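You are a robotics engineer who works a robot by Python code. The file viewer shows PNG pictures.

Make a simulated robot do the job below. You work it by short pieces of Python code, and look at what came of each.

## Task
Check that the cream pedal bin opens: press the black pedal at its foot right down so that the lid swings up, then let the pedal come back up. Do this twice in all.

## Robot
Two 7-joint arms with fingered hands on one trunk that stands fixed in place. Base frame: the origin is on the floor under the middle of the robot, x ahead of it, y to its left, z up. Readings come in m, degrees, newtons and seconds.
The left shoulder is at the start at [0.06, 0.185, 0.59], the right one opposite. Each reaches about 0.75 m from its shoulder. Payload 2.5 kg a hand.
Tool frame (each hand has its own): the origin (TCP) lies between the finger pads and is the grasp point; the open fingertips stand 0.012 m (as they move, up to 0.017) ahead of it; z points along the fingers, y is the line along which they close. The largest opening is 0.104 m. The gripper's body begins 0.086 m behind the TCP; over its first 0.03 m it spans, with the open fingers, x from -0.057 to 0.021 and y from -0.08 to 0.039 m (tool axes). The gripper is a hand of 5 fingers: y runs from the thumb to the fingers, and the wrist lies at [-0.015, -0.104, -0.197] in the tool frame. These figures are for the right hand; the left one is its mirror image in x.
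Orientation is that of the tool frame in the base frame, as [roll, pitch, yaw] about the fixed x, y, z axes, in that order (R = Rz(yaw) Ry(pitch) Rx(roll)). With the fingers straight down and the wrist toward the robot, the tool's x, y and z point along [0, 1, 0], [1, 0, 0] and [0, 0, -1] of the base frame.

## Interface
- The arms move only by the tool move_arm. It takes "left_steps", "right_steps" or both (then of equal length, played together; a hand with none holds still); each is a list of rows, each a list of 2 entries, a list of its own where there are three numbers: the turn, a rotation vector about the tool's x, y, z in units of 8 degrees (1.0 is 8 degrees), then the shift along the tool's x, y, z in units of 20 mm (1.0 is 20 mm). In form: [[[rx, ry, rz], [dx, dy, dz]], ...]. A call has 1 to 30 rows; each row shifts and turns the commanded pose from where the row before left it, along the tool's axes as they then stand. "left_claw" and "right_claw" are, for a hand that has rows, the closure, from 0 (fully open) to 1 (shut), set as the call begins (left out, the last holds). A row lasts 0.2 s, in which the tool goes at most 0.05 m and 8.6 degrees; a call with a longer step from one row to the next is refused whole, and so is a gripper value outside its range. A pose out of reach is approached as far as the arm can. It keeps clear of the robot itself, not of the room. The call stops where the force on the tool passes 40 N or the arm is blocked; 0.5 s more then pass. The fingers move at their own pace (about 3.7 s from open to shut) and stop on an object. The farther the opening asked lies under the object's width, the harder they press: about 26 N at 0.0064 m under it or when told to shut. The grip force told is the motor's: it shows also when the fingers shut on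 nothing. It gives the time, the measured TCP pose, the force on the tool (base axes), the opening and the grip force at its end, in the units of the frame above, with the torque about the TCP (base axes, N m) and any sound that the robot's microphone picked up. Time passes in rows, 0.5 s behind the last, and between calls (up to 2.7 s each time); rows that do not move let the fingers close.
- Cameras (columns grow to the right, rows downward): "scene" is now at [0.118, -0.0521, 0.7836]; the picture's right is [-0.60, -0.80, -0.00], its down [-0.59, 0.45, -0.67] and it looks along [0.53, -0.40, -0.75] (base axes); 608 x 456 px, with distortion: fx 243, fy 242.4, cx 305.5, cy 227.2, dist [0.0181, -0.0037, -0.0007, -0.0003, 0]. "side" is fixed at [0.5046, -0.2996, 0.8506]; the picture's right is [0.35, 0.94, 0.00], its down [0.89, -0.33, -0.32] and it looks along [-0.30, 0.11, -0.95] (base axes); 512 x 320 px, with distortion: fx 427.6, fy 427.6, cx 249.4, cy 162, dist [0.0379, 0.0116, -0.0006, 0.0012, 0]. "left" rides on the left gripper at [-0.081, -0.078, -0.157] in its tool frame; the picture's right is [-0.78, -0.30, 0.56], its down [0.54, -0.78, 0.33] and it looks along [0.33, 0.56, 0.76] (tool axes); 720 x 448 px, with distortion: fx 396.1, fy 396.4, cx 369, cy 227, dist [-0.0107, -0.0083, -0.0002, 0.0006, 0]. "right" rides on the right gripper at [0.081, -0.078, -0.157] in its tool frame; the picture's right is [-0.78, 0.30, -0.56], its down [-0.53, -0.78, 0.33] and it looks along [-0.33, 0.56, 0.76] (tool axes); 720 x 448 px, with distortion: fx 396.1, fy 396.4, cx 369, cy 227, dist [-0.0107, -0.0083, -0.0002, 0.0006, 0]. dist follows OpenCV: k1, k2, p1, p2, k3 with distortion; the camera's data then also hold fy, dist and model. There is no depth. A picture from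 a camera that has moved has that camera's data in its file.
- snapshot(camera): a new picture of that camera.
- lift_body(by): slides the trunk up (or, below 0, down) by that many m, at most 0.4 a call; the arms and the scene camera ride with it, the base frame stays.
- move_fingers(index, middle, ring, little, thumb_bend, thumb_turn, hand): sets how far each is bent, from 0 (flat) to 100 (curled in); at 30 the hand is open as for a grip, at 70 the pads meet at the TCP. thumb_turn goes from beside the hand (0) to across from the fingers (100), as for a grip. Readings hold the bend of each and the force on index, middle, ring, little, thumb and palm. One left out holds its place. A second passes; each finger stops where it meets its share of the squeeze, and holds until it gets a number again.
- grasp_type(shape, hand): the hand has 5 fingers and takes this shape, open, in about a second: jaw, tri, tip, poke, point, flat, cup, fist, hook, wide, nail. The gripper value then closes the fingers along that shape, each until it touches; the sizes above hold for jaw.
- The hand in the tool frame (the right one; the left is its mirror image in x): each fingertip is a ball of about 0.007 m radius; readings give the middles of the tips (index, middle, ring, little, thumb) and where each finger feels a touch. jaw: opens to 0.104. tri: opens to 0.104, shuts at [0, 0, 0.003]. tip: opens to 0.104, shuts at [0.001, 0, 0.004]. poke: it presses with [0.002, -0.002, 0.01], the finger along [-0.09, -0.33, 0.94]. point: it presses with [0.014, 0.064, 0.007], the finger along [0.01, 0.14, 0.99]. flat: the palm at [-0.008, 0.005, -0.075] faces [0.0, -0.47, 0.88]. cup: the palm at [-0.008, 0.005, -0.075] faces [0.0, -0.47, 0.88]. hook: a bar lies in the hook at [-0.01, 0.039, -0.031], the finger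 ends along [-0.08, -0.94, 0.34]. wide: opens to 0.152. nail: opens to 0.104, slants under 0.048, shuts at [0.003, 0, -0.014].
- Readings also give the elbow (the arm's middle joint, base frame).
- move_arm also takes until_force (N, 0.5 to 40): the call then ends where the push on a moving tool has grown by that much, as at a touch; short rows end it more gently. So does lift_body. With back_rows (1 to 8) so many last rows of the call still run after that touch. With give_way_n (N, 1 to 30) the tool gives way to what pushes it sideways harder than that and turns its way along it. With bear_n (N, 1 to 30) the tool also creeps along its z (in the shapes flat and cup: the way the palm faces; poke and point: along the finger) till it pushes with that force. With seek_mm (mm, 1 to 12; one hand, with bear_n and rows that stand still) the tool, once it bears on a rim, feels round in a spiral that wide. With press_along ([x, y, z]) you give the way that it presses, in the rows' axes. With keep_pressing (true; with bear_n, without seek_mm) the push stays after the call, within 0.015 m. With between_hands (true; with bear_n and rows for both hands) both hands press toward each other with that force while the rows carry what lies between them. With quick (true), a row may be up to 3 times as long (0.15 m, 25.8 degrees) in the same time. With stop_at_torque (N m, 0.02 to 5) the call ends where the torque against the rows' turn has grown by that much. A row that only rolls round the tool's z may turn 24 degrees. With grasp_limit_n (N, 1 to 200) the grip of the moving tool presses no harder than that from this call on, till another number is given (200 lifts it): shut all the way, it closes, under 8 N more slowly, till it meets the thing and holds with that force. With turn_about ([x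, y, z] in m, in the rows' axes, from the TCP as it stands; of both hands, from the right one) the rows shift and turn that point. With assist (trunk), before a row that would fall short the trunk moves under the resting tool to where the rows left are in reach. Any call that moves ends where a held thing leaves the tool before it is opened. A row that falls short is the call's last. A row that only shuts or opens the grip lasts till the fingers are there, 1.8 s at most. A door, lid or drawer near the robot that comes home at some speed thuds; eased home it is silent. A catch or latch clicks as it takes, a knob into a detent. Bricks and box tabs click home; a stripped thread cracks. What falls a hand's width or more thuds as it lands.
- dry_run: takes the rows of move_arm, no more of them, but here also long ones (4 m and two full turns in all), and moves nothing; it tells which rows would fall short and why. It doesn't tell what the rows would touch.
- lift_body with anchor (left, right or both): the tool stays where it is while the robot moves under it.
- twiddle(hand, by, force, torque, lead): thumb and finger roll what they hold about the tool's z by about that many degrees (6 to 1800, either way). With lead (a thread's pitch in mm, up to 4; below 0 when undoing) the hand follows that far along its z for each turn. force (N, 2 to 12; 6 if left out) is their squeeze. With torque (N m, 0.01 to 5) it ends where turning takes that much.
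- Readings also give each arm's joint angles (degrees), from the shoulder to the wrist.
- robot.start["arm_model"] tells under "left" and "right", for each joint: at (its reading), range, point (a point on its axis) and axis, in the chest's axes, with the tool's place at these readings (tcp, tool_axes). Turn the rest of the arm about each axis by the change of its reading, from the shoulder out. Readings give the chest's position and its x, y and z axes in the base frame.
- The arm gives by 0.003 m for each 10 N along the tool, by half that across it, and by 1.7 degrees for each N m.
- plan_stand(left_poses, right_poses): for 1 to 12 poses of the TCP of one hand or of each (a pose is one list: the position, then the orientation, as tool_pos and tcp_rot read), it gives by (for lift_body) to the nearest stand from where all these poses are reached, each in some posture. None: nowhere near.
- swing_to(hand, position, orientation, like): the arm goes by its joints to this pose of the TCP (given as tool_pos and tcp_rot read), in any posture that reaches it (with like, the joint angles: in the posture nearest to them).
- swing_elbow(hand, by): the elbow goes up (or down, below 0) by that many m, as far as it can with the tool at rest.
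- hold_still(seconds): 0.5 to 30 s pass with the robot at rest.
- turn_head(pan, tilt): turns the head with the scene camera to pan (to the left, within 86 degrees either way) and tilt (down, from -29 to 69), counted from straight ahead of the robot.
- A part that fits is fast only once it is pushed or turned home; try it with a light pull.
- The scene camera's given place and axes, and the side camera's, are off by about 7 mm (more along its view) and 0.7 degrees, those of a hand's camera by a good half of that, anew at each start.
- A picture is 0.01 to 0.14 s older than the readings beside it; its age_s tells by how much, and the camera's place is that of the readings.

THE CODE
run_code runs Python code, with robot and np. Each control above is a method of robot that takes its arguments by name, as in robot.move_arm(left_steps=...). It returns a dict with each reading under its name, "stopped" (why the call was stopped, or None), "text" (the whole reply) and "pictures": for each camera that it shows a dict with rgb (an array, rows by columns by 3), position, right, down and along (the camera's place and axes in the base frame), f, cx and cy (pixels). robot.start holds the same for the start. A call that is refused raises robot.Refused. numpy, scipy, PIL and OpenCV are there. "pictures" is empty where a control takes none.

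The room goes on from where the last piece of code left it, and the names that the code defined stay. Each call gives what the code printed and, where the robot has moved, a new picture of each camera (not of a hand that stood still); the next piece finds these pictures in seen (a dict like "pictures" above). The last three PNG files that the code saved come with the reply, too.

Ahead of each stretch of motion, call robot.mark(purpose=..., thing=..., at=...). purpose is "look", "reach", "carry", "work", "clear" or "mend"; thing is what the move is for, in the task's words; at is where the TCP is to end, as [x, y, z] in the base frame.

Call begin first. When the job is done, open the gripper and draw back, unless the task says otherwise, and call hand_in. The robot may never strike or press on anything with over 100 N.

Request:
begin()

```text
The code runs in /workdir/runs/start0.
time: 0.0
left_tool_pos: [0.3211, -0.0321, 0.3143]
left_tcp_rot: [-179.9, 0.1, 90.0]
left_contact_force: [-0.4, -1.1, 0.3]
left_torque: [0.01, 0.02, 0.01]
left_width: 0.1039
left_finger_force: 0.1
left_shape: jaw
left_bend: [30.0, 30.0, 30.0, 30.0, 30.0, 97.0]
left_finger forces: [0.0, 0.0, 0.0, 0.1, 0.0, 0.0]
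left_fingertips: [[-0.0057, 0.0588, 0.003], [0.0115, 0.0602, 0.0043], [0.0277, 0.0601, 0.0004], [0.0425, 0.0569, -0.0189], [0.0005, -0.059, 0.0015]]
left_joint angles: [11.6, -6.2, -53.8, 128.0, -26.3, -114.5, 38.5]
left_elbow: [0.1262, 0.1375, 0.3314]
right_tool_pos: [0.2312, -0.3319, 0.2488]
right_tcp_rot: [-179.9, -0.1, 90.1]
right_contact_force: [0.5, 0.5, 0.1]
right_torque: [-0.02, 0.04, 0.02]
right_width: 0.1036
right_finger_force: 0.1
right_shape: jaw
right_bend: [30.0, 30.0, 30.0, 30.0, 30.0, 97.0]
right_finger forces: [0.0, 0.1, 0.0, 0.0, 0.1, 0.0]
right_fingertips: [[0.0061, 0.0582, 0.0025], [-0.0114, 0.0587, 0.0036], [-0.0281, 0.0589, 0.0007], [-0.0431, 0.0569, -0.0186], [-0.0002, -0.0594, 0.0019]]
right_joint angles: [-66.2, 36.5, 39.9, 138.1, 46.2, -46.1, 7.8]
right_elbow: [-0.1268, -0.3556, 0.489]
trunk travel left (down, up): [-0.145, 0.705]
chest position: [-0.0005, -0.0011, 0.5904]
chest axes: [[1.0, 0.0, -0.001], [0.0, 1.0, 0.0018], [0.001, -0.0018, 1.0]]
head pan, tilt: [-37.0, 48.1]
at 0 s; pictures: scene, right, left, side
```

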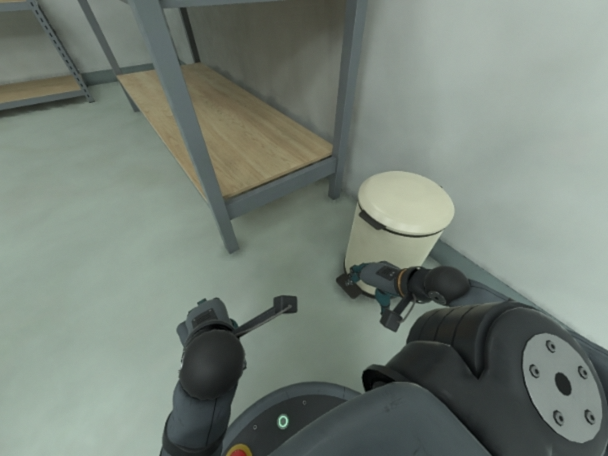

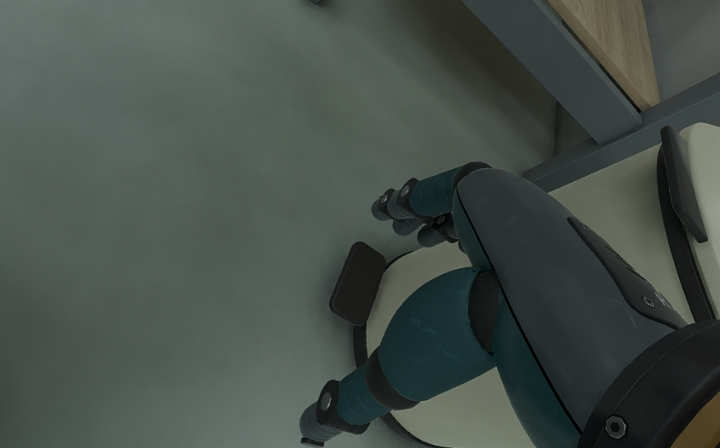

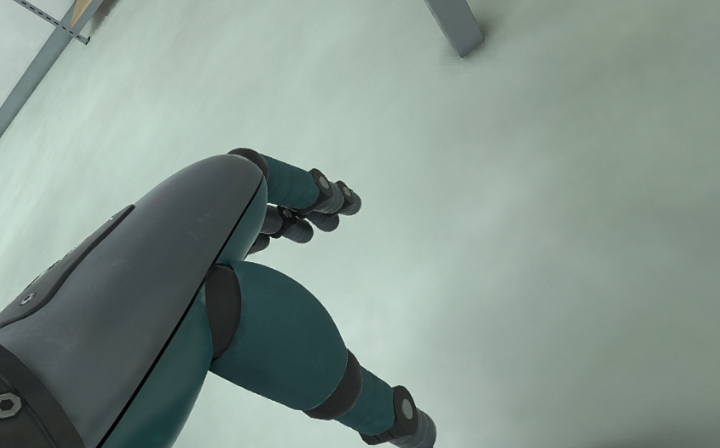

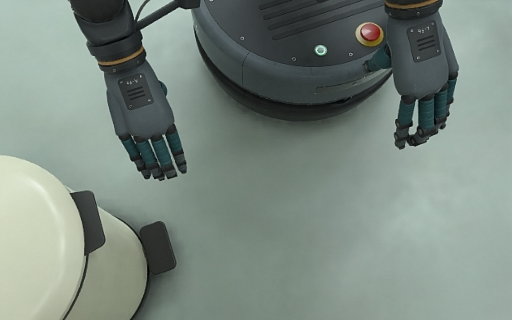

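```python
from PIL import Image
import cv2
P=robot.start['pictures']
for k,v in P.items():
    print(k,{a:(b if a!='rgb' else b.shape) for a,b in v.items()})
def crop(p,box,s,name):
    im=Image.fromarray(np.asarray(p['rgb']).astype('uint8')).crop(box)
    im=im.resize((im.width*s,im.height*s),Image.BICUBIC); im.save(name)
crop(P['side'],(60,170,220,320),6,'a.png')
crop(P['right'],(300,210,440,350),6,'b.png')
crop(P['scene'],(320,160,470,320),6,'c.png')
print(robot.start['arm_model'])
```

```text
scene {'position': array([ 0.118 , -0.0521,  0.7836]), 'right': array([-0.6018, -0.7986, -0.0009]), 'down': array([-0.5949,  0.449 , -0.6668]), 'along': array([ 0.5329, -0.4007, -0.7453]), 'f': 243.0, 'cx': 305.5, 'cy': 227.2, 'fy': 242.4, 'dist': array([ 0.0181, -0.0037, -0.0007, -0.0003,  0.    ]), 'model': 'radial', 'age_s': 0.031, 'rgb': (456, 608, 3)}
right {'position': array([ 0.1542, -0.2507,  0.4052]), 'right': array([ 0.297 , -0.7756,  0.5571]), 'down': array([-0.7765, -0.5356, -0.3317]), 'along': array([ 0.5557, -0.334 , -0.7613]), 'f': 396.1, 'cx': 369.0, 'cy': 227.0, 'fy': 396.4, 'dist': array([-0.0107, -0.0083, -0.0002,  0.0006,  0.    ]), 'model': 'radial', 'age_s': 0.03, 'rgb': (448, 720, 3)}
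left {'position': array([ 0.243 , -0.1147,  0.4712]), 'right': array([-0.2958, -0.776 , -0.5571]), 'down': array([-0.7777,  0.5343, -0.3314]), 'along': array([ 0.5548,  0.3351, -0.7615]), 'f': 396.1, 'cx': 369.0, 'cy': 227.0, 'fy': 396.4, 'dist': array([-0.0107, -0.0083, -0.0002,  0.0006,  0.    ]), 'model': 'radial', 'age_s': 0.049, 'rgb': (448, 720, 3)}
side {'position': array([ 0.5046, -0.2996,  0.8506]), 'right': array([0.3459, 0.9383, 0.    ]), 'down': array([ 0.8899, -0.3281, -0.3168]), 'along': array([-0.2972,  0.1096, -0.9485]), 'f': 427.6, 'cx': 249.4, 'cy': 162.0, 'fy': 427.6, 'dist': array([ 0.0379,  0.0116, -0.0006,  0.0012,  0.    ]), 'model': 'radial', 'age_s': 0.095, 'rgb': (320, 512, 3)}
{'left': {'at': [11.6, -6.18, -53.81, 128.03, -26.3, -114.53, 38.51], 'range': [[-66.0, 170.0], [-23.0, 147.0], [-147.0, 147.0], [2.0, 144.0], [-164.0, 164.0], [-115.0, 115.0], [-172.0, 172.0]], 'point': [[0.0594, 0.1259, -0.0002], [0.0594, 0.1861, -0.0003], [0.0757, 0.1772, -0.0792], [0.1249, 0.1405, -0.259], [0.1609, 0.0828, -0.2097], [0.216, -0.015, -0.0775], [0.2492, -0.0151, -0.1214]], 'axis': [[0.0, -1.0, 0.0018], [0.9794, 0.0004, 0.2021], [-0.2009, 0.1095, 0.9735], [-0.8032, -0.5873, -0.0998], [-0.3179, 0.5642, -0.762], [-0.4968, -0.7836, -0.373], [-0.6027, 0.0022, 0.798]], 'slides': [False, False, False, False, False, False, False], 'tcp': [0.3207, -0.0305, -0.2746], 'tool_axes': [[0.0, 1.0, -0.0028], [1.0, 0.0, 0.001], [0.001, -0.0028, -1.0]]}, 'right': {'at': [-66.17, 36.53, 39.89, 138.13, 46.17, -46.14, 7.84], 'range': [[-66.0, 170.0], [-23.0, 147.0], [-147.0, 147.0], [2.0, 144.0], [-164.0, 164.0], [-115.0, 115.0], [-172.0, 172.0]], 'point': [[0.0594, -0.1237, 0.0002], [0.0594, -0.1839, 0.0004], [-0.0001, -0.2322, -0.0259], [-0.1257, -0.3551, -0.0981], [-0.0452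, -0.3627, -0.1206], [0.1261, -0.3455, -0.1419], [0.1592, -0.3456, -0.1858]], 'axis': [[0.0, -1.0, 0.0018], [-0.405, 0.0017, 0.9143], [-0.7347, -0.5959, -0.3243], [0.1579, -0.6151, 0.7725], [0.9875, 0.0992, -0.1228], [0.1101, -0.9902, 0.0855], [0.6027, -0.0019, -0.798]], 'slides': [False, False, False, False, False, False, False], 'tcp': [0.2307, -0.331, -0.3391], 'tool_axes': [[-0.0012, 1.0, -0.0033], [1.0, 0.0012, 0.0011], [0.0011, -0.0033, -1.0]]}}
at 0 s; pictures: a.png, b.png, c.png
```

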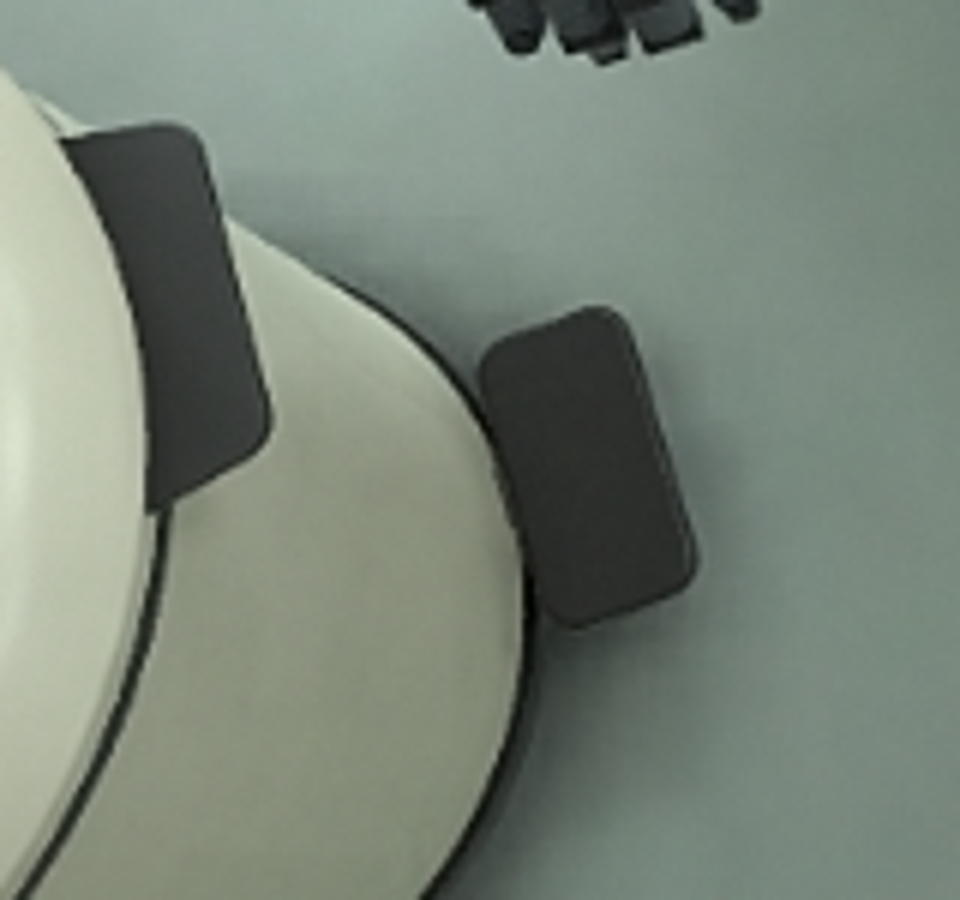

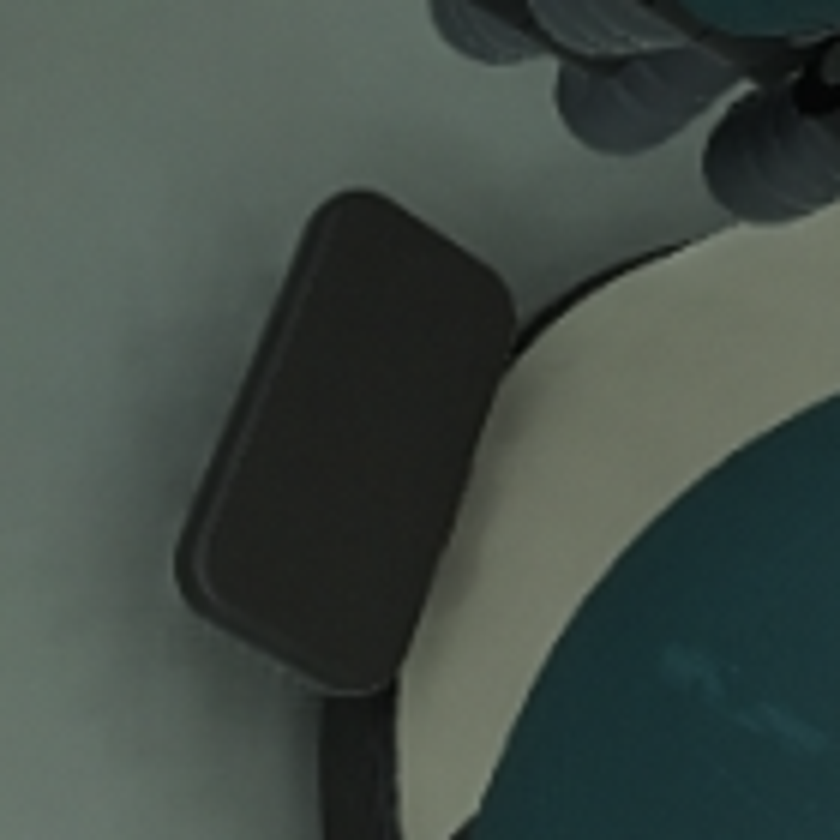

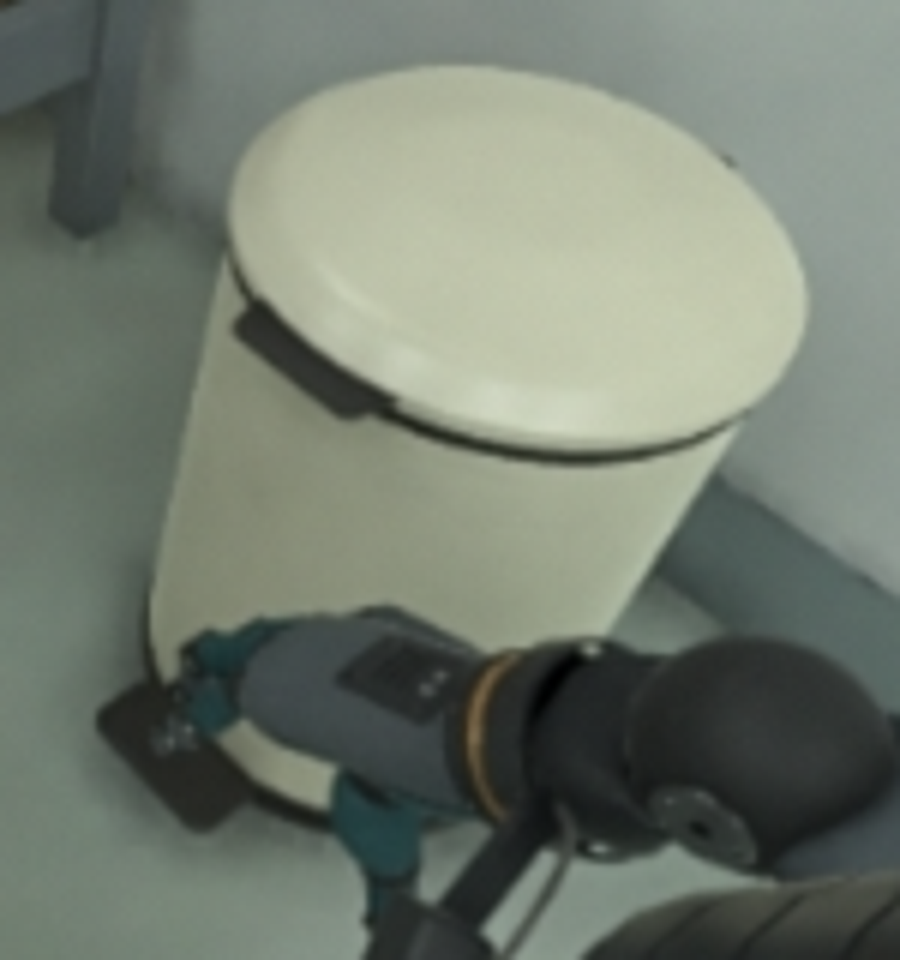

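```python
def ray(p,u,v):
    K=np.array([[p['f'],0,p['cx']],[0,p['fy'],p['cy']],[0,0,1]])
    x,y=cv2.undistortPoints(np.array([[[u,v]]],float),K,np.array(p['dist'],float))[0,0]
    d=x*np.array(p['right'])+y*np.array(p['down'])+np.array(p['along'])
    return np.array(p['position']),d/np.linalg.norm(d)
def tri(rs):
    A=np.zeros((3,3));b=np.zeros(3)
    for o,d in rs:
        M=np.eye(3)-np.outer(d,d);A+=M;b+=M@o
    X=np.linalg.solve(A,b)
    return X.round(4),[round(float(np.linalg.norm(np.cross(X-o,d))),4) for o,d in rs]
def onz(r,z):
    o,d=r; return (o+d*(z-o[2])/d[2]).round(4)
def proj(p,X):
    X=np.atleast_2d(X)-np.array(p['position'])
    C=np.stack([X@p['right'],X@p['down'],X@p['along']],1)
    K=np.array([[p['f'],0,p['cx']],[0,p['fy'],p['cy']],[0,0,1]])
    return cv2.projectPoints(C,np.zeros(3),np.zeros(3),K,np.array(p['dist'],float))[0][:,0]
S=lambda u,v: ray(P['side'],60+(u+.5)/6-.5,170+(v+.5)/6-.5)
Rr=lambda u,v: ray(P['right'],300+(u+.5)/6-.5,210+(v+.5)/6-.5)
C=lambda u,v: ray(P['scene'],320+(u+.5)/6-.5,160+(v+.5)/6-.5)
print('near bin',tri([S(470,350),Rr(375,715)]))
print('near out',tri([S(618,293),Rr(185,605)]),tri([S(618,293),Rr(185,605),C(198,840)]))
print('far out',tri([S(705,585),Rr(345,170)]),tri([S(705,585),Rr(345,170),C(88,715)]))
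print('far bin',tri([S(555,640),Rr(530,285)]))
print('tab near',tri([S(195,115),C(350,423),ray(P['right'],703,243)]))
print('tab far',tri([S(280,445),C(230,328),ray(P['right'],663,124)]))
for uv in [(330,275),(420,335),(490,420),(535,580),(525,730),(480,830),(435,895)]:
    print(onz(S(*uv),0.0),onz(S(*uv),0.02))
for uv in [(230,210),(300,100),(460,65),(650,105),(780,220),(805,310),(740,420),(580,460),(400,425),(250,295)]:
    print('lid',onz(C(*uv),0.30))
```

```text
near bin (array([ 0.3026, -0.4476,  0.0413]), [0.0023, 0.0023])
near out (array([ 0.3014, -0.4006,  0.0467]), [0.0004, 0.0004]) (array([ 0.3035, -0.3964,  0.0399]), [0.0057, 0.0068, 0.0121])
far out (array([ 0.3964, -0.4011,  0.0421]), [0.0003, 0.0003]) (array([ 0.3985, -0.3979,  0.0371]), [0.0049, 0.0046, 0.0091])
far bin (array([ 0.3967, -0.4474,  0.0441]), [0.0011, 0.0011])
tab near (array([ 0.3112, -0.4326,  0.3451]), [0.0009, 0.0141, 0.0148])
tab far (array([ 0.3851, -0.4293,  0.344 ]), [0.0042, 0.0072, 0.003])
[ 0.2505 -0.4943  0.    ] [ 0.2565 -0.4897  0.02  ]
[ 0.2805 -0.4715  0.    ] [ 0.2858 -0.4675  0.02  ]
[ 0.3157 -0.4573  0.    ] [ 0.3201 -0.4536  0.02  ]
[ 0.3701 -0.4575  0.    ] [ 0.3733 -0.4537  0.02  ]
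[ 0.4134 -0.4729  0.    ] [ 0.4156 -0.4689  0.02  ]
[ 0.4372 -0.4941 -0.    ] [ 0.4388 -0.4895  0.02  ]
[ 0.4506 -0.512   0.    ] [ 0.4519 -0.507   0.02  ]
lid [ 0.4742 -0.5189  0.3   ]
lid [ 0.5166 -0.615   0.3   ]
lid [ 0.4849 -0.71    0.3   ]
lid [ 0.3988 -0.7619  0.3   ]
lid [ 0.3033 -0.731   0.3   ]
lid [ 0.2603 -0.6816  0.3   ]
lid [ 0.239  -0.5956  0.3   ]
lid [ 0.2669 -0.5207  0.3   ]
lid [ 0.3265 -0.4749  0.3   ]
lid [ 0.4244 -0.4821  0.3   ]
at 0 s; pictures: none, as the robot has not moved
```

```python
from scipy.spatial.transform import Rotation as Rot
def circ(pts):
    pts=np.array(pts)[:,:2]
    A=np.c_[2*pts,np.ones(len(pts))];s=np.linalg.lstsq(A,(pts**2).sum(1),rcond=None)[0]
    return s[:2].round(4),round(float(np.sqrt(s[2]+s[0]**2+s[1]**2)),4)
print('foot',circ([onz(S(*uv),0.02) for uv in [(330,275),(420,335),(490,420),(535,580),(525,730),(480,830),(435,895)]]))
for z in (0.34,0.35,0.36):
    print('lid',z,circ([onz(C(*uv),z) for uv in [(230,210),(300,100),(460,65),(650,105),(780,220),(805,310),(740,415),(580,450),(400,415),(250,290)]]),
      circ([onz(ray(P['side'],*uv),z) for uv in [(0,155),(35,163),(60,181),(70,194),(81,220),(84,250),(80,280),(63,317)]]))
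print('base',[onz(ray(P['side'],*uv),0.08) for uv in [(195,50),(225,95),(260,115),(300,121),(340,114),(375,92)]])
def Rof(a,t,s=0):
    a=np.radians(a)
    y=np.array([np.cos(a),-np.sin(a),0]);z=np.array([0,0,-1.]);x=np.cross(y,z)
    return Rot.from_matrix(np.c_[x,y,z])*Rot.from_rotvec([-np.radians(t),0,0])*Rot.from_rotvec([0,-np.radians(s),0])
tipT=np.array([0.002,-0.002,0.01])
box=np.array([[x,y,z] for x in np.linspace(-0.058,0.023,8) for y in np.linspace(-0.055,0.041,8) for z in np.linspace(-0.129,-0.02,8)])
binc=np.array([0.347,-0.566])
for a in (30,45,60,75):
  for t in (15,25):
    for s in (0,10,20):
        R=Rof(a,t,s); tip=np.array([0.349,-0.417,0.015]); tcp=tip-R.apply(tipT)
        B=tcp+R.apply(box); w=tcp+R.apply([-0.015,-0.104,-0.197])
        print(a,t,s,'clr',round(np.linalg.norm(B[:,:2]-binc,axis=1).min()-0.115,3),'low',round(B[:,2].min(),3),'wrist',w.round(3),round(np.linalg.norm(w-[0.06,-0.185,0.59]),3),'finger',R.apply([-0.09,-0.33,0.94]).round(2),'cam',(tcp+R.apply([0.081,-0.078,-0.157])).round(3))
```

```text
foot (array([ 0.348 , -0.5753]), 0.1249)
lid 0.34 (array([ 0.3574, -0.5697]), 0.1286) (array([ 0.3459, -0.5856]), 0.1308)
lid 0.35 (array([ 0.352 , -0.5581]), 0.1257) (array([ 0.349, -0.58 ]), 0.1282)
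lid 0.36 (array([ 0.3466, -0.5464]), 0.1228) (array([ 0.3521, -0.5744]), 0.1257)
base [array([-0.0057, -0.2318,  0.08  ]), array([ 0.1135, -0.2075,  0.08  ]), array([ 0.1787, -0.1572,  0.08  ]), array([ 0.218 , -0.0882,  0.08  ]), array([ 0.2314, -0.0089,  0.08  ]), array([0.2116, 0.0759, 0.08  ])]
30 15 0 clr -0.035 low 0.03 wrist [ 0.209 -0.356  0.189] 0.461 finger [-0.11 -0.04 -0.99] cam [ 0.287 -0.29   0.157]
30 15 10 clr -0.028 low 0.026 wrist [ 0.227 -0.324  0.188] 0.457 finger [-0.2  -0.18 -0.96] cam [ 0.305 -0.268  0.141]
30 15 20 clr -0.02 low 0.022 wrist [ 0.246 -0.294  0.182] 0.462 finger [-0.29 -0.3  -0.91] cam [ 0.322 -0.25   0.121]
30 25 0 clr -0.031 low 0.02 wrist [ 0.185 -0.342  0.159] 0.475 finger [ 0.04 -0.13 -0.99] cam [ 0.268 -0.279  0.134]
30 25 10 clr -0.024 low 0.016 wrist [ 0.203 -0.31   0.159] 0.471 finger [-0.05 -0.26 -0.96] cam [ 0.288 -0.258  0.12 ]
30 25 20 clr -0.015 low 0.012 wrist [ 0.223 -0.281  0.153] 0.476 finger [-0.15 -0.38 -0.91] cam [ 0.307 -0.241  0.101]
45 15 0 clr -0.031 low 0.03 wrist [ 0.229 -0.321  0.189] 0.457 finger [-0.12 -0.01 -0.99] cam [ 0.322 -0.279  0.157]
45 15 10 clr -0.025 low 0.026 wrist [ 0.255 -0.296  0.188] 0.46 finger [-0.24 -0.12 -0.96] cam [ 0.345 -0.262  0.141]
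45 15 20 clr -0.019 low 0.022 wrist [ 0.281 -0.272  0.182] 0.472 finger [-0.36 -0.22 -0.91] cam [ 0.366 -0.248  0.121]
45 25 0 clr -0.024 low 0.02 wrist [ 0.21  -0.302  0.159] 0.471 finger [ 0.01 -0.13 -0.99] cam [ 0.306 -0.263  0.134]
45 25 10 clr -0.018 low 0.016 wrist [ 0.235 -0.276  0.159] 0.474 finger [-0.12 -0.24 -0.96] cam [ 0.331 -0.248  0.12 ]
45 25 20 clr -0.01 low 0.012 wrist [ 0.263 -0.253  0.153] 0.486 finger [-0.24 -0.33 -0.91] cam [ 0.354 -0.237  0.101]
60 15 0 clr -0.019 low 0.03 wrist [ 0.258 -0.294  0.189] 0.461 finger [-0.12  0.02 -0.99] cam [ 0.359 -0.276  0.157]
60 15 10 clr -0.016 low 0.026 wrist [ 0.29  -0.276  0.188] 0.471 finger [-0.26 -0.05 -0.96] cam [ 0.385 -0.266  0.141]
60 15 20 clr -0.011 low 0.022 wrist [ 0.321 -0.259  0.182] 0.49 finger [-0.4  -0.12 -0.91] cam [ 0.409 -0.259  0.121]
60 25 0 clr -0.012 low 0.02 wrist [ 0.244 -0.27   0.159] 0.476 finger [-0.03 -0.13 -0.99] cam [ 0.348 -0.257  0.134]
60 25 10 clr -0.007 low 0.016 wrist [ 0.276 -0.252  0.159] 0.486 finger [-0.18 -0.2  -0.96] cam [ 0.375 -0.249  0.12 ]
60 25 20 clr -0.001 low 0.012 wrist [ 0.308 -0.236  0.153] 0.505 finger [-0.32 -0.26 -0.91] cam [ 0.401 -0.244  0.101]
75 15 0 clr -0.005 low 0.03 wrist [ 0.293 -0.274  0.189] 0.473 finger [-0.11  0.05 -0.99] cam [ 0.395 -0.284  0.157]
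75 15 10 clr -0.003 low 0.026 wrist [ 0.328 -0.265  0.188] 0.49 finger [-0.26  0.02 -0.96] cam [ 0.423 -0.281  0.141]
75 15 20 clr -0.001 low 0.022 wrist [ 0.363 -0.258  0.182] 0.513 finger [-0.42 -0.01 -0.91] cam [ 0.448 -0.28   0.121]
75 25 0 clr 0.002 low 0.02 wrist [ 0.286 -0.248  0.159] 0.49 finger [-0.06 -0.12 -0.99] cam [ 0.389 -0.262  0.134]
75 25 10 clr 0.005 low 0.016 wrist [ 0.321 -0.238  0.159] 0.506 finger [-0.22 -0.15 -0.96] cam [ 0.418 -0.261  0.12 ]
75 25 20 clr 0.008 low 0.012 wrist [ 0.356 -0.232  0.153] 0.53 finger [-0.38 -0.16 -0.91] cam [ 0.444 -0.263  0.101]
at 0 s; pictures: none, as the robot has not moved
```

```python
binc=np.array([0.348,-0.576]); binr=0.125
def pose(r): return np.array(r['right_tool_pos']),Rot.from_euler('xyz',r['right_tcp_rot'],degrees=True)
def rows_of(p0,R0,seq):
    rows=[]
    for p,R in seq:
        rows.append([(np.degrees((R0.inv()*R).as_rotvec())/8).tolist(),(R0.inv().apply(p-p0)/0.02).tolist()])
        p0,R0=p,R
    return rows
p0,R0=pose(robot.start)
Rg=Rof(80,27)
hover=np.array([0.349,-0.417,0.072])-Rg.apply(tipT)
dv=(R0.inv()*Rg).as_rotvec()
N=18
ctrl=np.array([0.335,-0.375,0.17])
seq=[]
for i in range(1,N+1):
    u=i/N; s=u*u*(3-2*u)
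    ur=min(1,i/16); sr=ur*ur*(3-2*ur)
    seq.append(((1-s)**2*p0+2*s*(1-s)*ctrl+s*s*hover,R0*Rot.from_rotvec(dv*sr)))
for p,R in seq:
    B=p+R.apply(box); print(p.round(3),round(np.linalg.norm(B[:,:2]-binc,axis=1).min()-binr,3))
rows=rows_of(p0,R0,seq)
print(max(np.linalg.norm(r[0])*8 for r in rows),max(np.linalg.norm(r[1])*20 for r in rows))
d=robot.dry_run(right_steps=rows_of(p0,R0,seq+[(hover-[0,0,0.02*k],Rg) for k in (1,2,3,3.4)]))
print(d['text']); print(hover,Rg.as_euler('xyz',degrees=True))
```

```text
[ 0.233 -0.333  0.247] 0.074
[ 0.238 -0.335  0.243] 0.07
[ 0.246 -0.338  0.237] 0.064
[ 0.256 -0.343  0.229] 0.056
[ 0.267 -0.348  0.219] 0.049
[ 0.279 -0.354  0.207] 0.041
[ 0.291 -0.36   0.195] 0.034
[ 0.302 -0.367  0.181] 0.029
[ 0.312 -0.374  0.168] 0.025
[ 0.321 -0.381  0.154] 0.022
[ 0.328 -0.388  0.14 ] 0.02
[ 0.334 -0.394  0.127] 0.019
[ 0.339 -0.4    0.115] 0.017
[ 0.342 -0.405  0.104] 0.015
[ 0.344 -0.409  0.095] 0.012
[ 0.346 -0.412  0.088] 0.01
[ 0.346 -0.414  0.083] 0.007
[ 0.347 -0.415  0.082] 0.007
7.819600017232741 18.663950850127417
every row is in reach
right fingertips at the last pose, as now bent (base frame): [[0.362, -0.466, 0.039], [0.345, -0.47, 0.039], [0.328, -0.472, 0.042], [0.311, -0.464, 0.058], [0.338, -0.364, -0.013]]
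[ 0.34655148 -0.4146313   0.08181805] [1.53000000e+02 1.27222187e-14 1.00000000e+01]
at 0 s; pictures: scene, side
```

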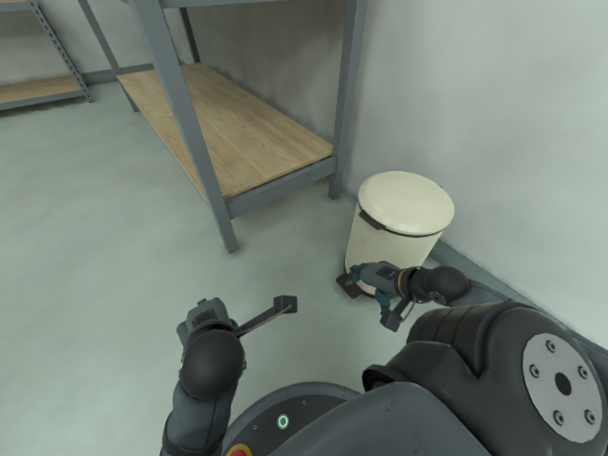

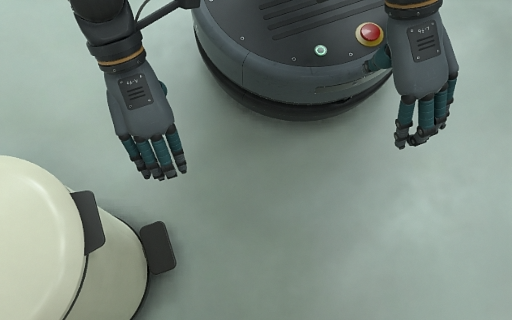

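```python
robot.mark(purpose="reach",thing="black pedal of the cream pedal bin",at=hover.round(4).tolist())
r=robot.grasp_type(shape="poke",hand="right")
print(r['right_fingertips'],r['right_bend'])
tips=hover+Rg.apply(np.array(r['right_fingertips'])); print(tips.round(3))
if tips[1:,2].min()>0.07:
    r=robot.move_arm(right_steps=rows)
print(r['text'])
```

```text
[[0.0017, 0.0064, 0.0045], [-0.0093, -0.0052, -0.0444], [-0.025, -0.0071, -0.0502], [-0.0377, -0.0076, -0.0564], [0.0103, -0.0003, -0.0373]] [65.0, 92.0, 92.0, 92.0, 100.0, 95.0]
[[ 0.35  -0.422  0.081]
 [ 0.333 -0.392  0.119]
 [ 0.317 -0.39   0.123]
 [ 0.304 -0.389  0.129]
 [ 0.354 -0.396  0.115]]
time: 5.5
left_tool_pos: [0.321, -0.0323, 0.3147]
left_tcp_rot: [-179.9, 0.0, 90.0]
left_contact_force: [0.2, 1.0, -0.4]
left_torque: [-0.02, 0.01, 0.03]
left_width: 0.1039
left_finger_force: 0.1
left_shape: jaw
left_bend: [30.0, 30.0, 30.0, 30.0, 30.0, 97.0]
left_finger forces: [0.1, 0.0, 0.0, 0.0, 0.0, 0.1]
left_fingertips: [[-0.0057, 0.0588, 0.003], [0.0115, 0.0602, 0.0043], [0.0277, 0.0601, 0.0004], [0.0425, 0.0569, -0.0189], [0.0005, -0.059, 0.0015]]
left_joint angles: [11.6, -6.3, -54.0, 128.0, -26.5, -114.7, 38.5]
left_elbow: [0.1263, 0.1393, 0.3311]
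right_tool_pos: [0.3463, -0.4151, 0.0833]
right_tcp_rot: [152.8, 0.1, 10.0]
right_contact_force: [-0.5, -1.0, 0.4]
right_torque: [-0.01, -0.01, -0.02]
right_width: 0.0
right_finger_force: 0.1
right_shape: poke
right_bend: [71.0, 93.0, 95.0, 96.0, 100.0, 100.0]
right_finger forces: [0.0, 0.1, 0.0, 0.0, 0.0, 0.0]
right_fingertips: [[0.0024, 0.0006, 0.004], [-0.01, -0.0039, -0.0467], [-0.0245, -0.0079, -0.0553], [-0.0376, -0.0079, -0.062], [0.0061, -0.0031, -0.0412]]
right_joint angles: [-2.2, 7.6, 0.6, 70.7, -61.2, -69.5, 104.4]
right_elbow: [0.0685, -0.2221, 0.3197]
right joints allow a turn about the tool's z of: [100.0, -120.0]
trunk travel left (down, up): [-0.145, 0.705]
chest position: [0.0005, -0.001, 0.5904]
chest axes: [[1.0, 0.0, -0.002], [0.0, 1.0, 0.0013], [0.002, -0.0013, 1.0]]
head pan, tilt: [-37.0, 48.1]
at 6 s; pictures: scene, right, side
```

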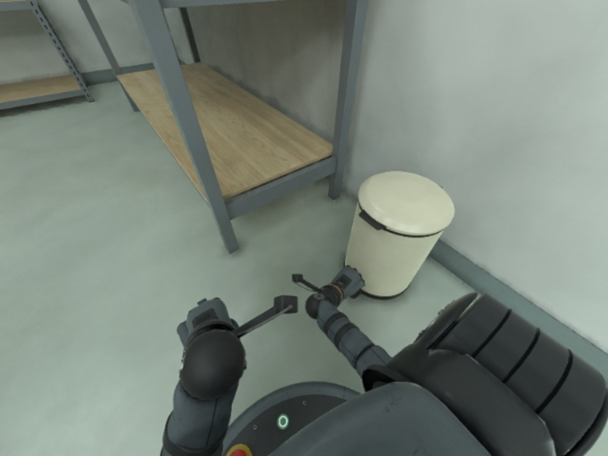

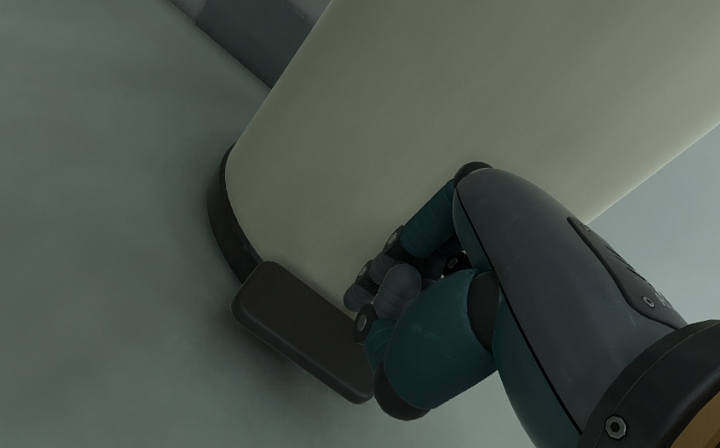

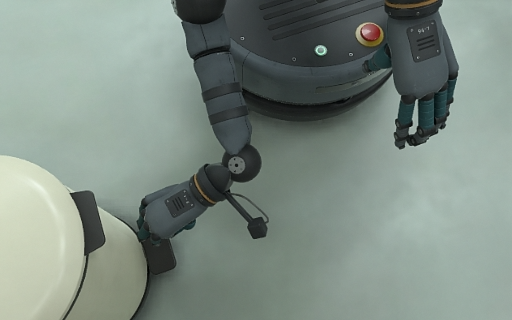

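```python
q=seen['right']
im=cv2.resize(np.asarray(q['rgb']).astype('uint8')[220:440,200:440],None,fx=4,fy=4,interpolation=cv2.INTER_CUBIC)
im=np.clip(im*1.8,0,255).astype('uint8')
p1,R1=pose(r)
tip=p1+R1.apply(r['right_fingertips'][0]); print(tip)
pts=[[0.302,-0.4476,0.043],[0.302,-0.4006,0.043],[0.3964,-0.4011,0.043],[0.3967,-0.4474,0.043],tip,[tip[0],tip[1],0.043]]
for u,v in proj(q,np.array(pts)):
    cv2.circle(im,(int((u-200+.5)*4),int((v-220+.5)*4)),5,(255,0,0),-1)
Image.fromarray(im).save('a.png')
crop(seen['side'],(110,160,270,300),6,'b.png')
print(tri([ray(q,229,309),Rr(345,170)]),tri([ray(q,267,257),Rr(530,285)]))
q_rest=q
```

```text
[ 0.34906806 -0.4170104   0.08001241]
(array([ 0.3948, -0.3993,  0.0433]), [0.0011, 0.0011]) (array([ 0.3951, -0.4447,  0.0451]), [0.0013, 0.0013])
at 6 s; pictures: a.png, b.png
```

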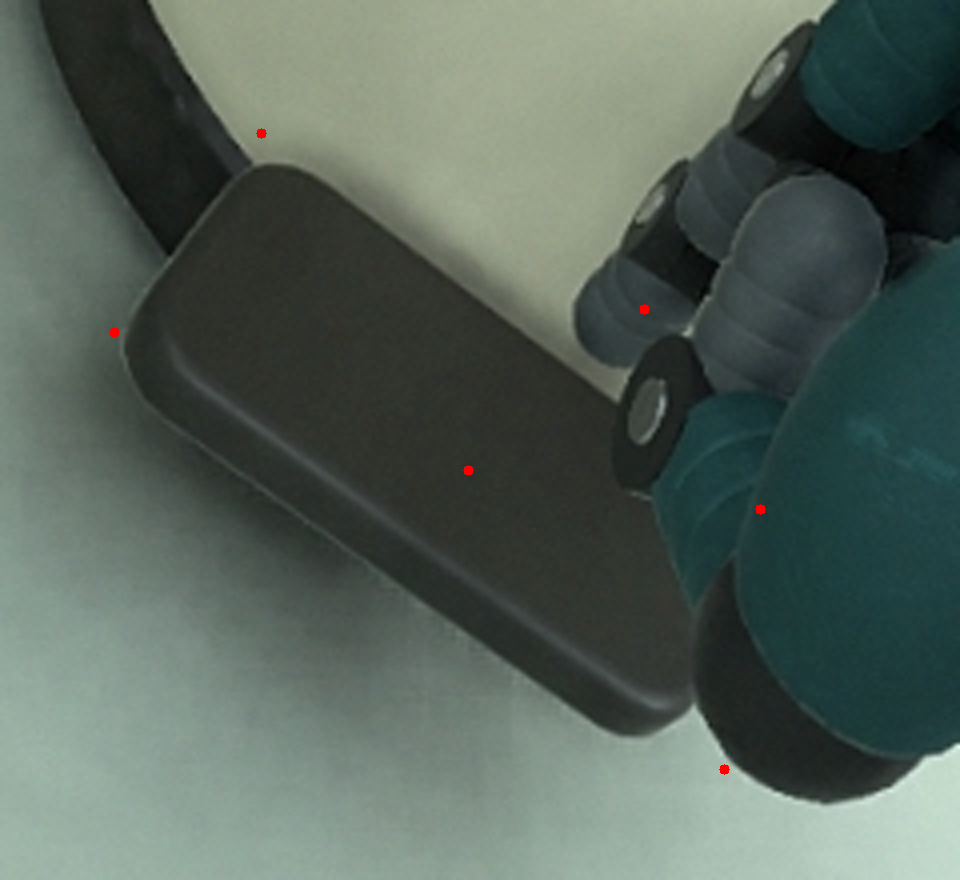

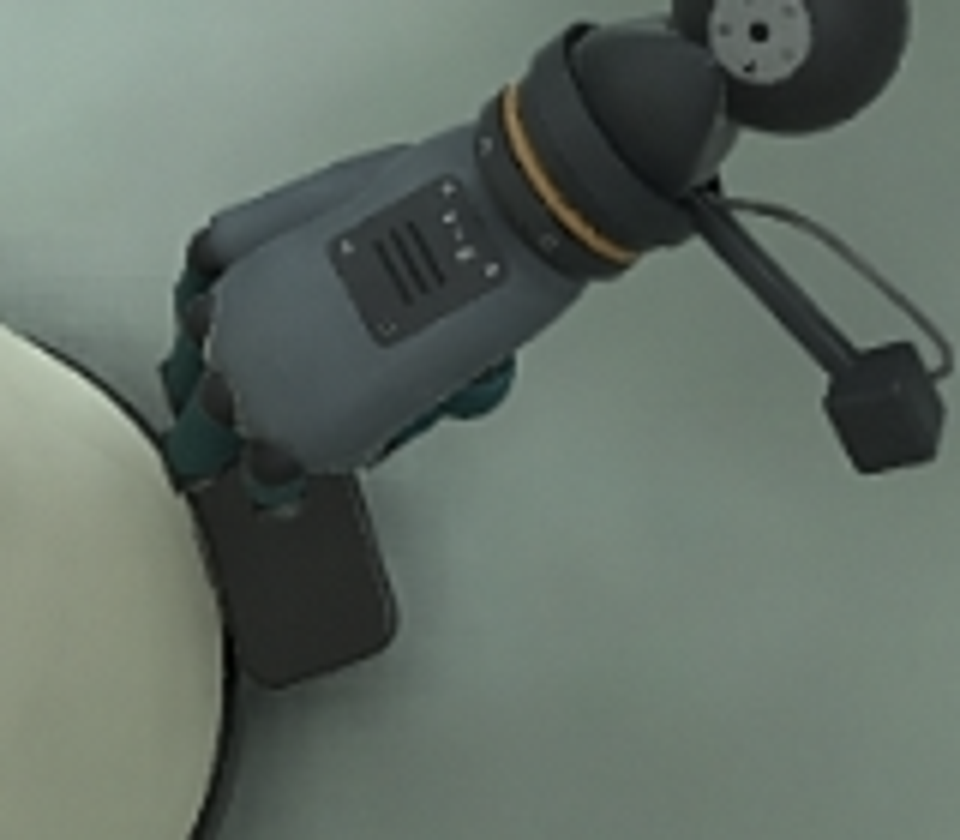

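```python
def vrows(mm): return [[[0,0,0],(Rg.inv().apply([0,0,m/1000])/0.02).tolist()] for m in mm]
def show(r):
    print({k:r[k] for k in ('time','stopped','right_tool_pos','right_tcp_rot','right_contact_force','right_torque','right_bend','right_finger forces')},r['right_fingertips'][0])
    print([l for l in r['text'].split('\n') if not l.startswith(('left_','chest','head','trunk'))][-6:])
robot.mark(purpose="work",thing="black pedal of the cream pedal bin",at=(hover-[0,0,0.052]).round(4).tolist())
r=robot.move_arm(right_steps=vrows([-5]*6+[-3]*4+[-2]*5),until_force=25)
show(r)
```

```text
{'time': 9.1, 'stopped': None, 'right_tool_pos': [0.3485, -0.4163, 0.0357], 'right_tcp_rot': [152.4, -0.1, 10.0], 'right_contact_force': [-2.9, 1.6, 10.6], 'right_torque': [-0.06, -0.07, -0.01], 'right_bend': [71.0, 93.0, 95.0, 96.0, 100.0, 100.0], 'right_finger forces': [11.1, 0.0, 0.1, 0.1, 0.0, 0.0]} [0.0025, -0.0006, 0.0038]
['right_finger forces: [11.1, 0.0, 0.1, 0.1, 0.0, 0.0]', 'right_fingertips: [[0.0025, -0.0006, 0.0038], [-0.01, -0.0039, -0.0467], [-0.0245, -0.0079, -0.0553], [-0.0376, -0.0079, -0.062], [0.0061, -0.0031, -0.0412]]', 'right_touch: [[0.0044, 0.0024, 0.0099], -, -, -, -]', 'right_joint angles: [5.7, 10.7, -9.2, 49.1, -60.0, -67.7, 120.7]', 'right_elbow: [0.1061, -0.2337, 0.3292]', "right joints allow a turn about the tool's z of: [30.0, -120.0]"]
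at 9 s; pictures: scene, right, side
```

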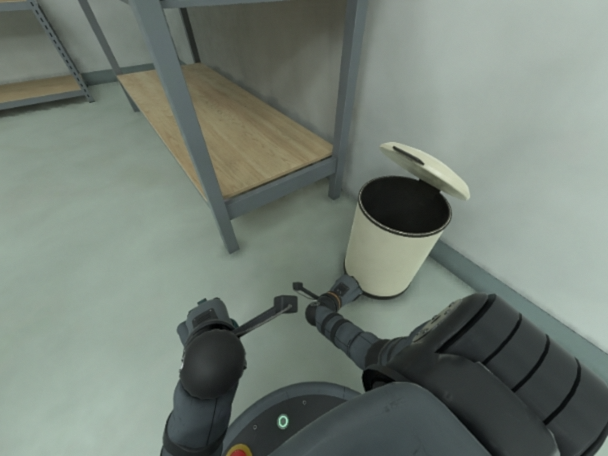

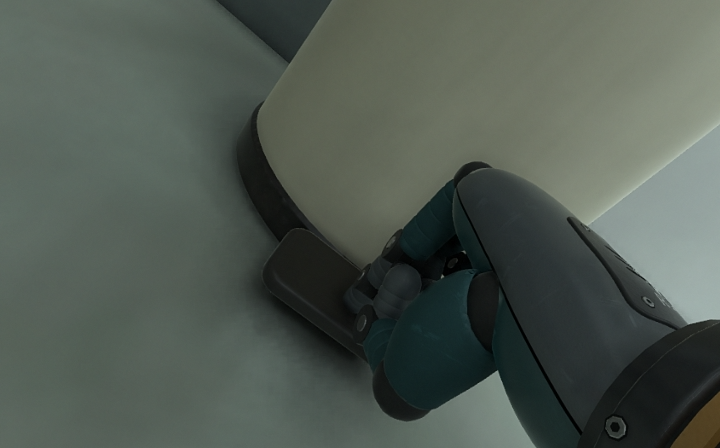

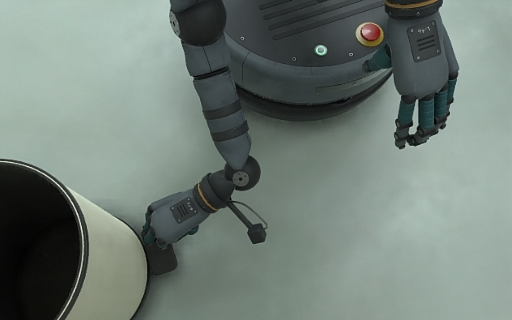

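```python
robot.mark(purpose="work",thing="black pedal of the cream pedal bin",at=[0.348,-0.416,0.026])
r=robot.move_arm(right_steps=vrows([-1.5]*11),until_force=9)
show(r)
```

```text
{'time': 11.6, 'stopped': "stopped in row 10 (right hand): the force on the tool changed by as much as was asked; the commanded pose now lies on the row's line, as far along as the tool got", 'right_tool_pos': [0.3492, -0.4157, 0.0234], 'right_tcp_rot': [152.2, 0.1, 9.8], 'right_contact_force': [-1.3, 0.5, 4.9], 'right_torque': [-0.06, -0.03, -0.01], 'right_bend': [71.0, 93.0, 95.0, 96.0, 100.0, 100.0], 'right_finger forces': [4.2, 0.0, 0.0, 0.1, 0.0, 0.0]} [0.0023, 0.0015, 0.0034]
['right_touch: [[0.0035, 0.0038, 0.0104], -, -, -, -]', 'right_joint angles: [8.6, 10.0, -10.3, 42.0, -61.7, -66.3, 125.0]', 'right_elbow: [0.1208, -0.2254, 0.3288]', "right joints allow a turn about the tool's z of: [20.0, -120.0]", 'heard: click', "stopped in row 10 (right hand): the force on the tool changed by as much as was asked; the commanded pose now lies on the row's line, as far along as the tool got"]
at 12 s; pictures: scene, right, side
```

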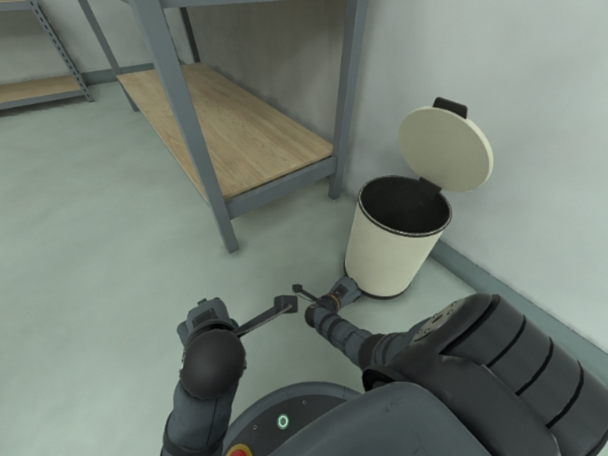

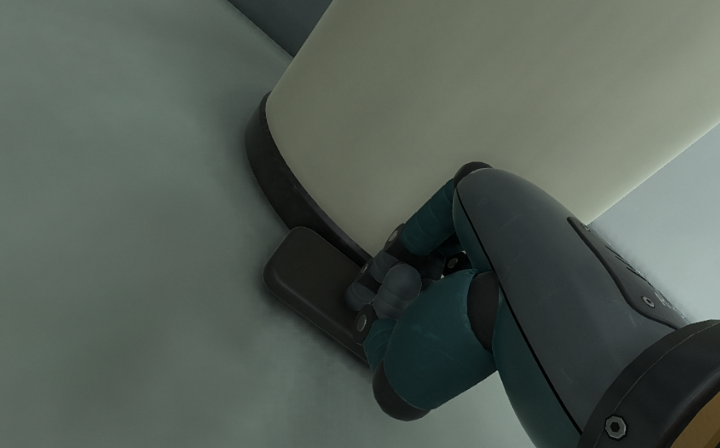

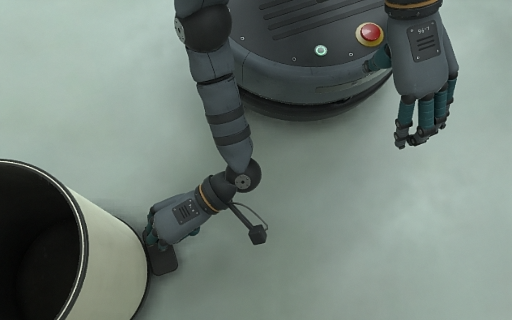

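```python
s_open=seen['scene']
robot.mark(purpose="work",thing="black pedal of the cream pedal bin",at=[0.348,-0.415,0.064])
r=robot.move_arm(right_steps=vrows([3,4,4,4,4,3,3,2,2,2,2,3,3,3]))
show(r)
```

```text
{'time': 14.8, 'stopped': None, 'right_tool_pos': [0.3481, -0.4171, 0.0636], 'right_tcp_rot': [152.9, 0.1, 9.9], 'right_contact_force': [-0.4, -0.1, 1.0], 'right_torque': [-0.01, -0.03, 0.02], 'right_bend': [71.0, 93.0, 95.0, 96.0, 100.0, 100.0], 'right_finger forces': [0.0, 0.0, 0.0, 0.1, 0.0, 0.1]} [0.0024, 0.0015, 0.0029]
['right_finger forces: [0.0, 0.0, 0.0, 0.1, 0.0, 0.1]', 'right_fingertips: [[0.0024, 0.0015, 0.0029], [-0.01, -0.0039, -0.0467], [-0.0245, -0.0079, -0.0553], [-0.0376, -0.0079, -0.062], [0.0061, -0.0031, -0.0412]]', 'right_joint angles: [0.5, 11.6, -6.9, 63.6, -56.8, -71.4, 111.4]', 'right_elbow: [0.0826, -0.2354, 0.3251]', "right joints allow a turn about the tool's z of: [80.0, -120.0]", 'heard: thud']
at 15 s; pictures: scene, right, side
```

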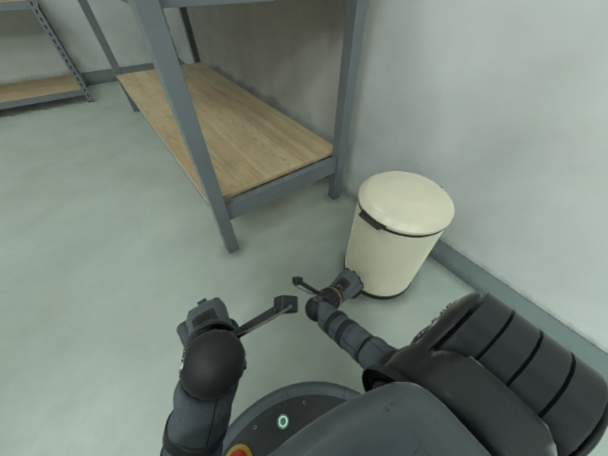

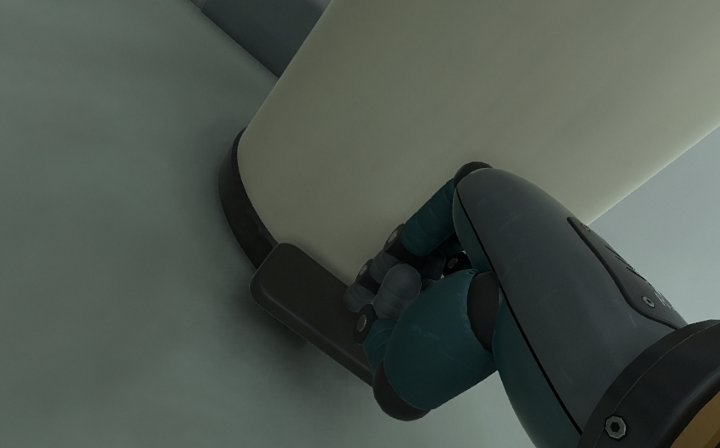

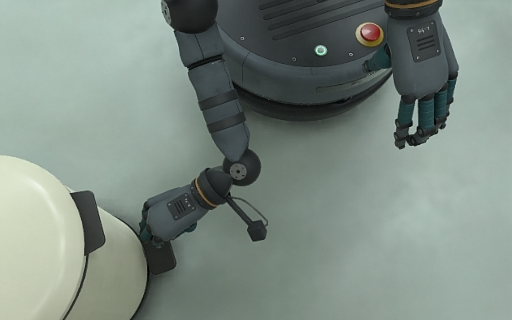

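```python
print('pedal far corners if at rest',proj(seen['right'],np.array([onz(ray(q_rest,229,309),0.0435),onz(ray(q_rest,267,257),0.0435)])).round(1))
robot.mark(purpose="work",thing="black pedal of the cream pedal bin",at=[0.349,-0.416,0.023])
r=robot.move_arm(right_steps=vrows([-4]*3+[-3]*8+[-2]*2+[-1.5]*6),until_force=20)
show(r)
```

```text
pedal far corners if at rest [[251.2 285.8]
 [286.2 235.9]]
{'time': 19.4, 'stopped': "stopped in row 19 (right hand): the force on the tool changed by as much as was asked; the commanded pose now lies on the row's line, as far along as the tool got", 'right_tool_pos': [0.3511, -0.4151, 0.0253], 'right_tcp_rot': [152.2, -0.6, 9.9], 'right_contact_force': [0.0, -0.1, 3.3], 'right_torque': [0.01, -0.07, -0.03], 'right_bend': [74.0, 93.0, 95.0, 96.0, 100.0, 100.0], 'right_finger forces': [3.6, 0.1, 0.1, 0.0, 0.0, 0.1]} [0.0051, -0.0083, 0.0001]
['right_touch: [[0.0052, -0.0061, 0.0076], -, -, -, -]', 'right_joint angles: [8.8, 9.9, -9.9, 41.9, -62.0, -65.9, 125.3]', 'right_elbow: [0.1226, -0.2285, 0.3309]', "right joints allow a turn about the tool's z of: [20.0, -120.0]", 'heard: click', "stopped in row 19 (right hand): the force on the tool changed by as much as was asked; the commanded pose now lies on the row's line, as far along as the tool got"]
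at 19 s; pictures: scene, right, side
```

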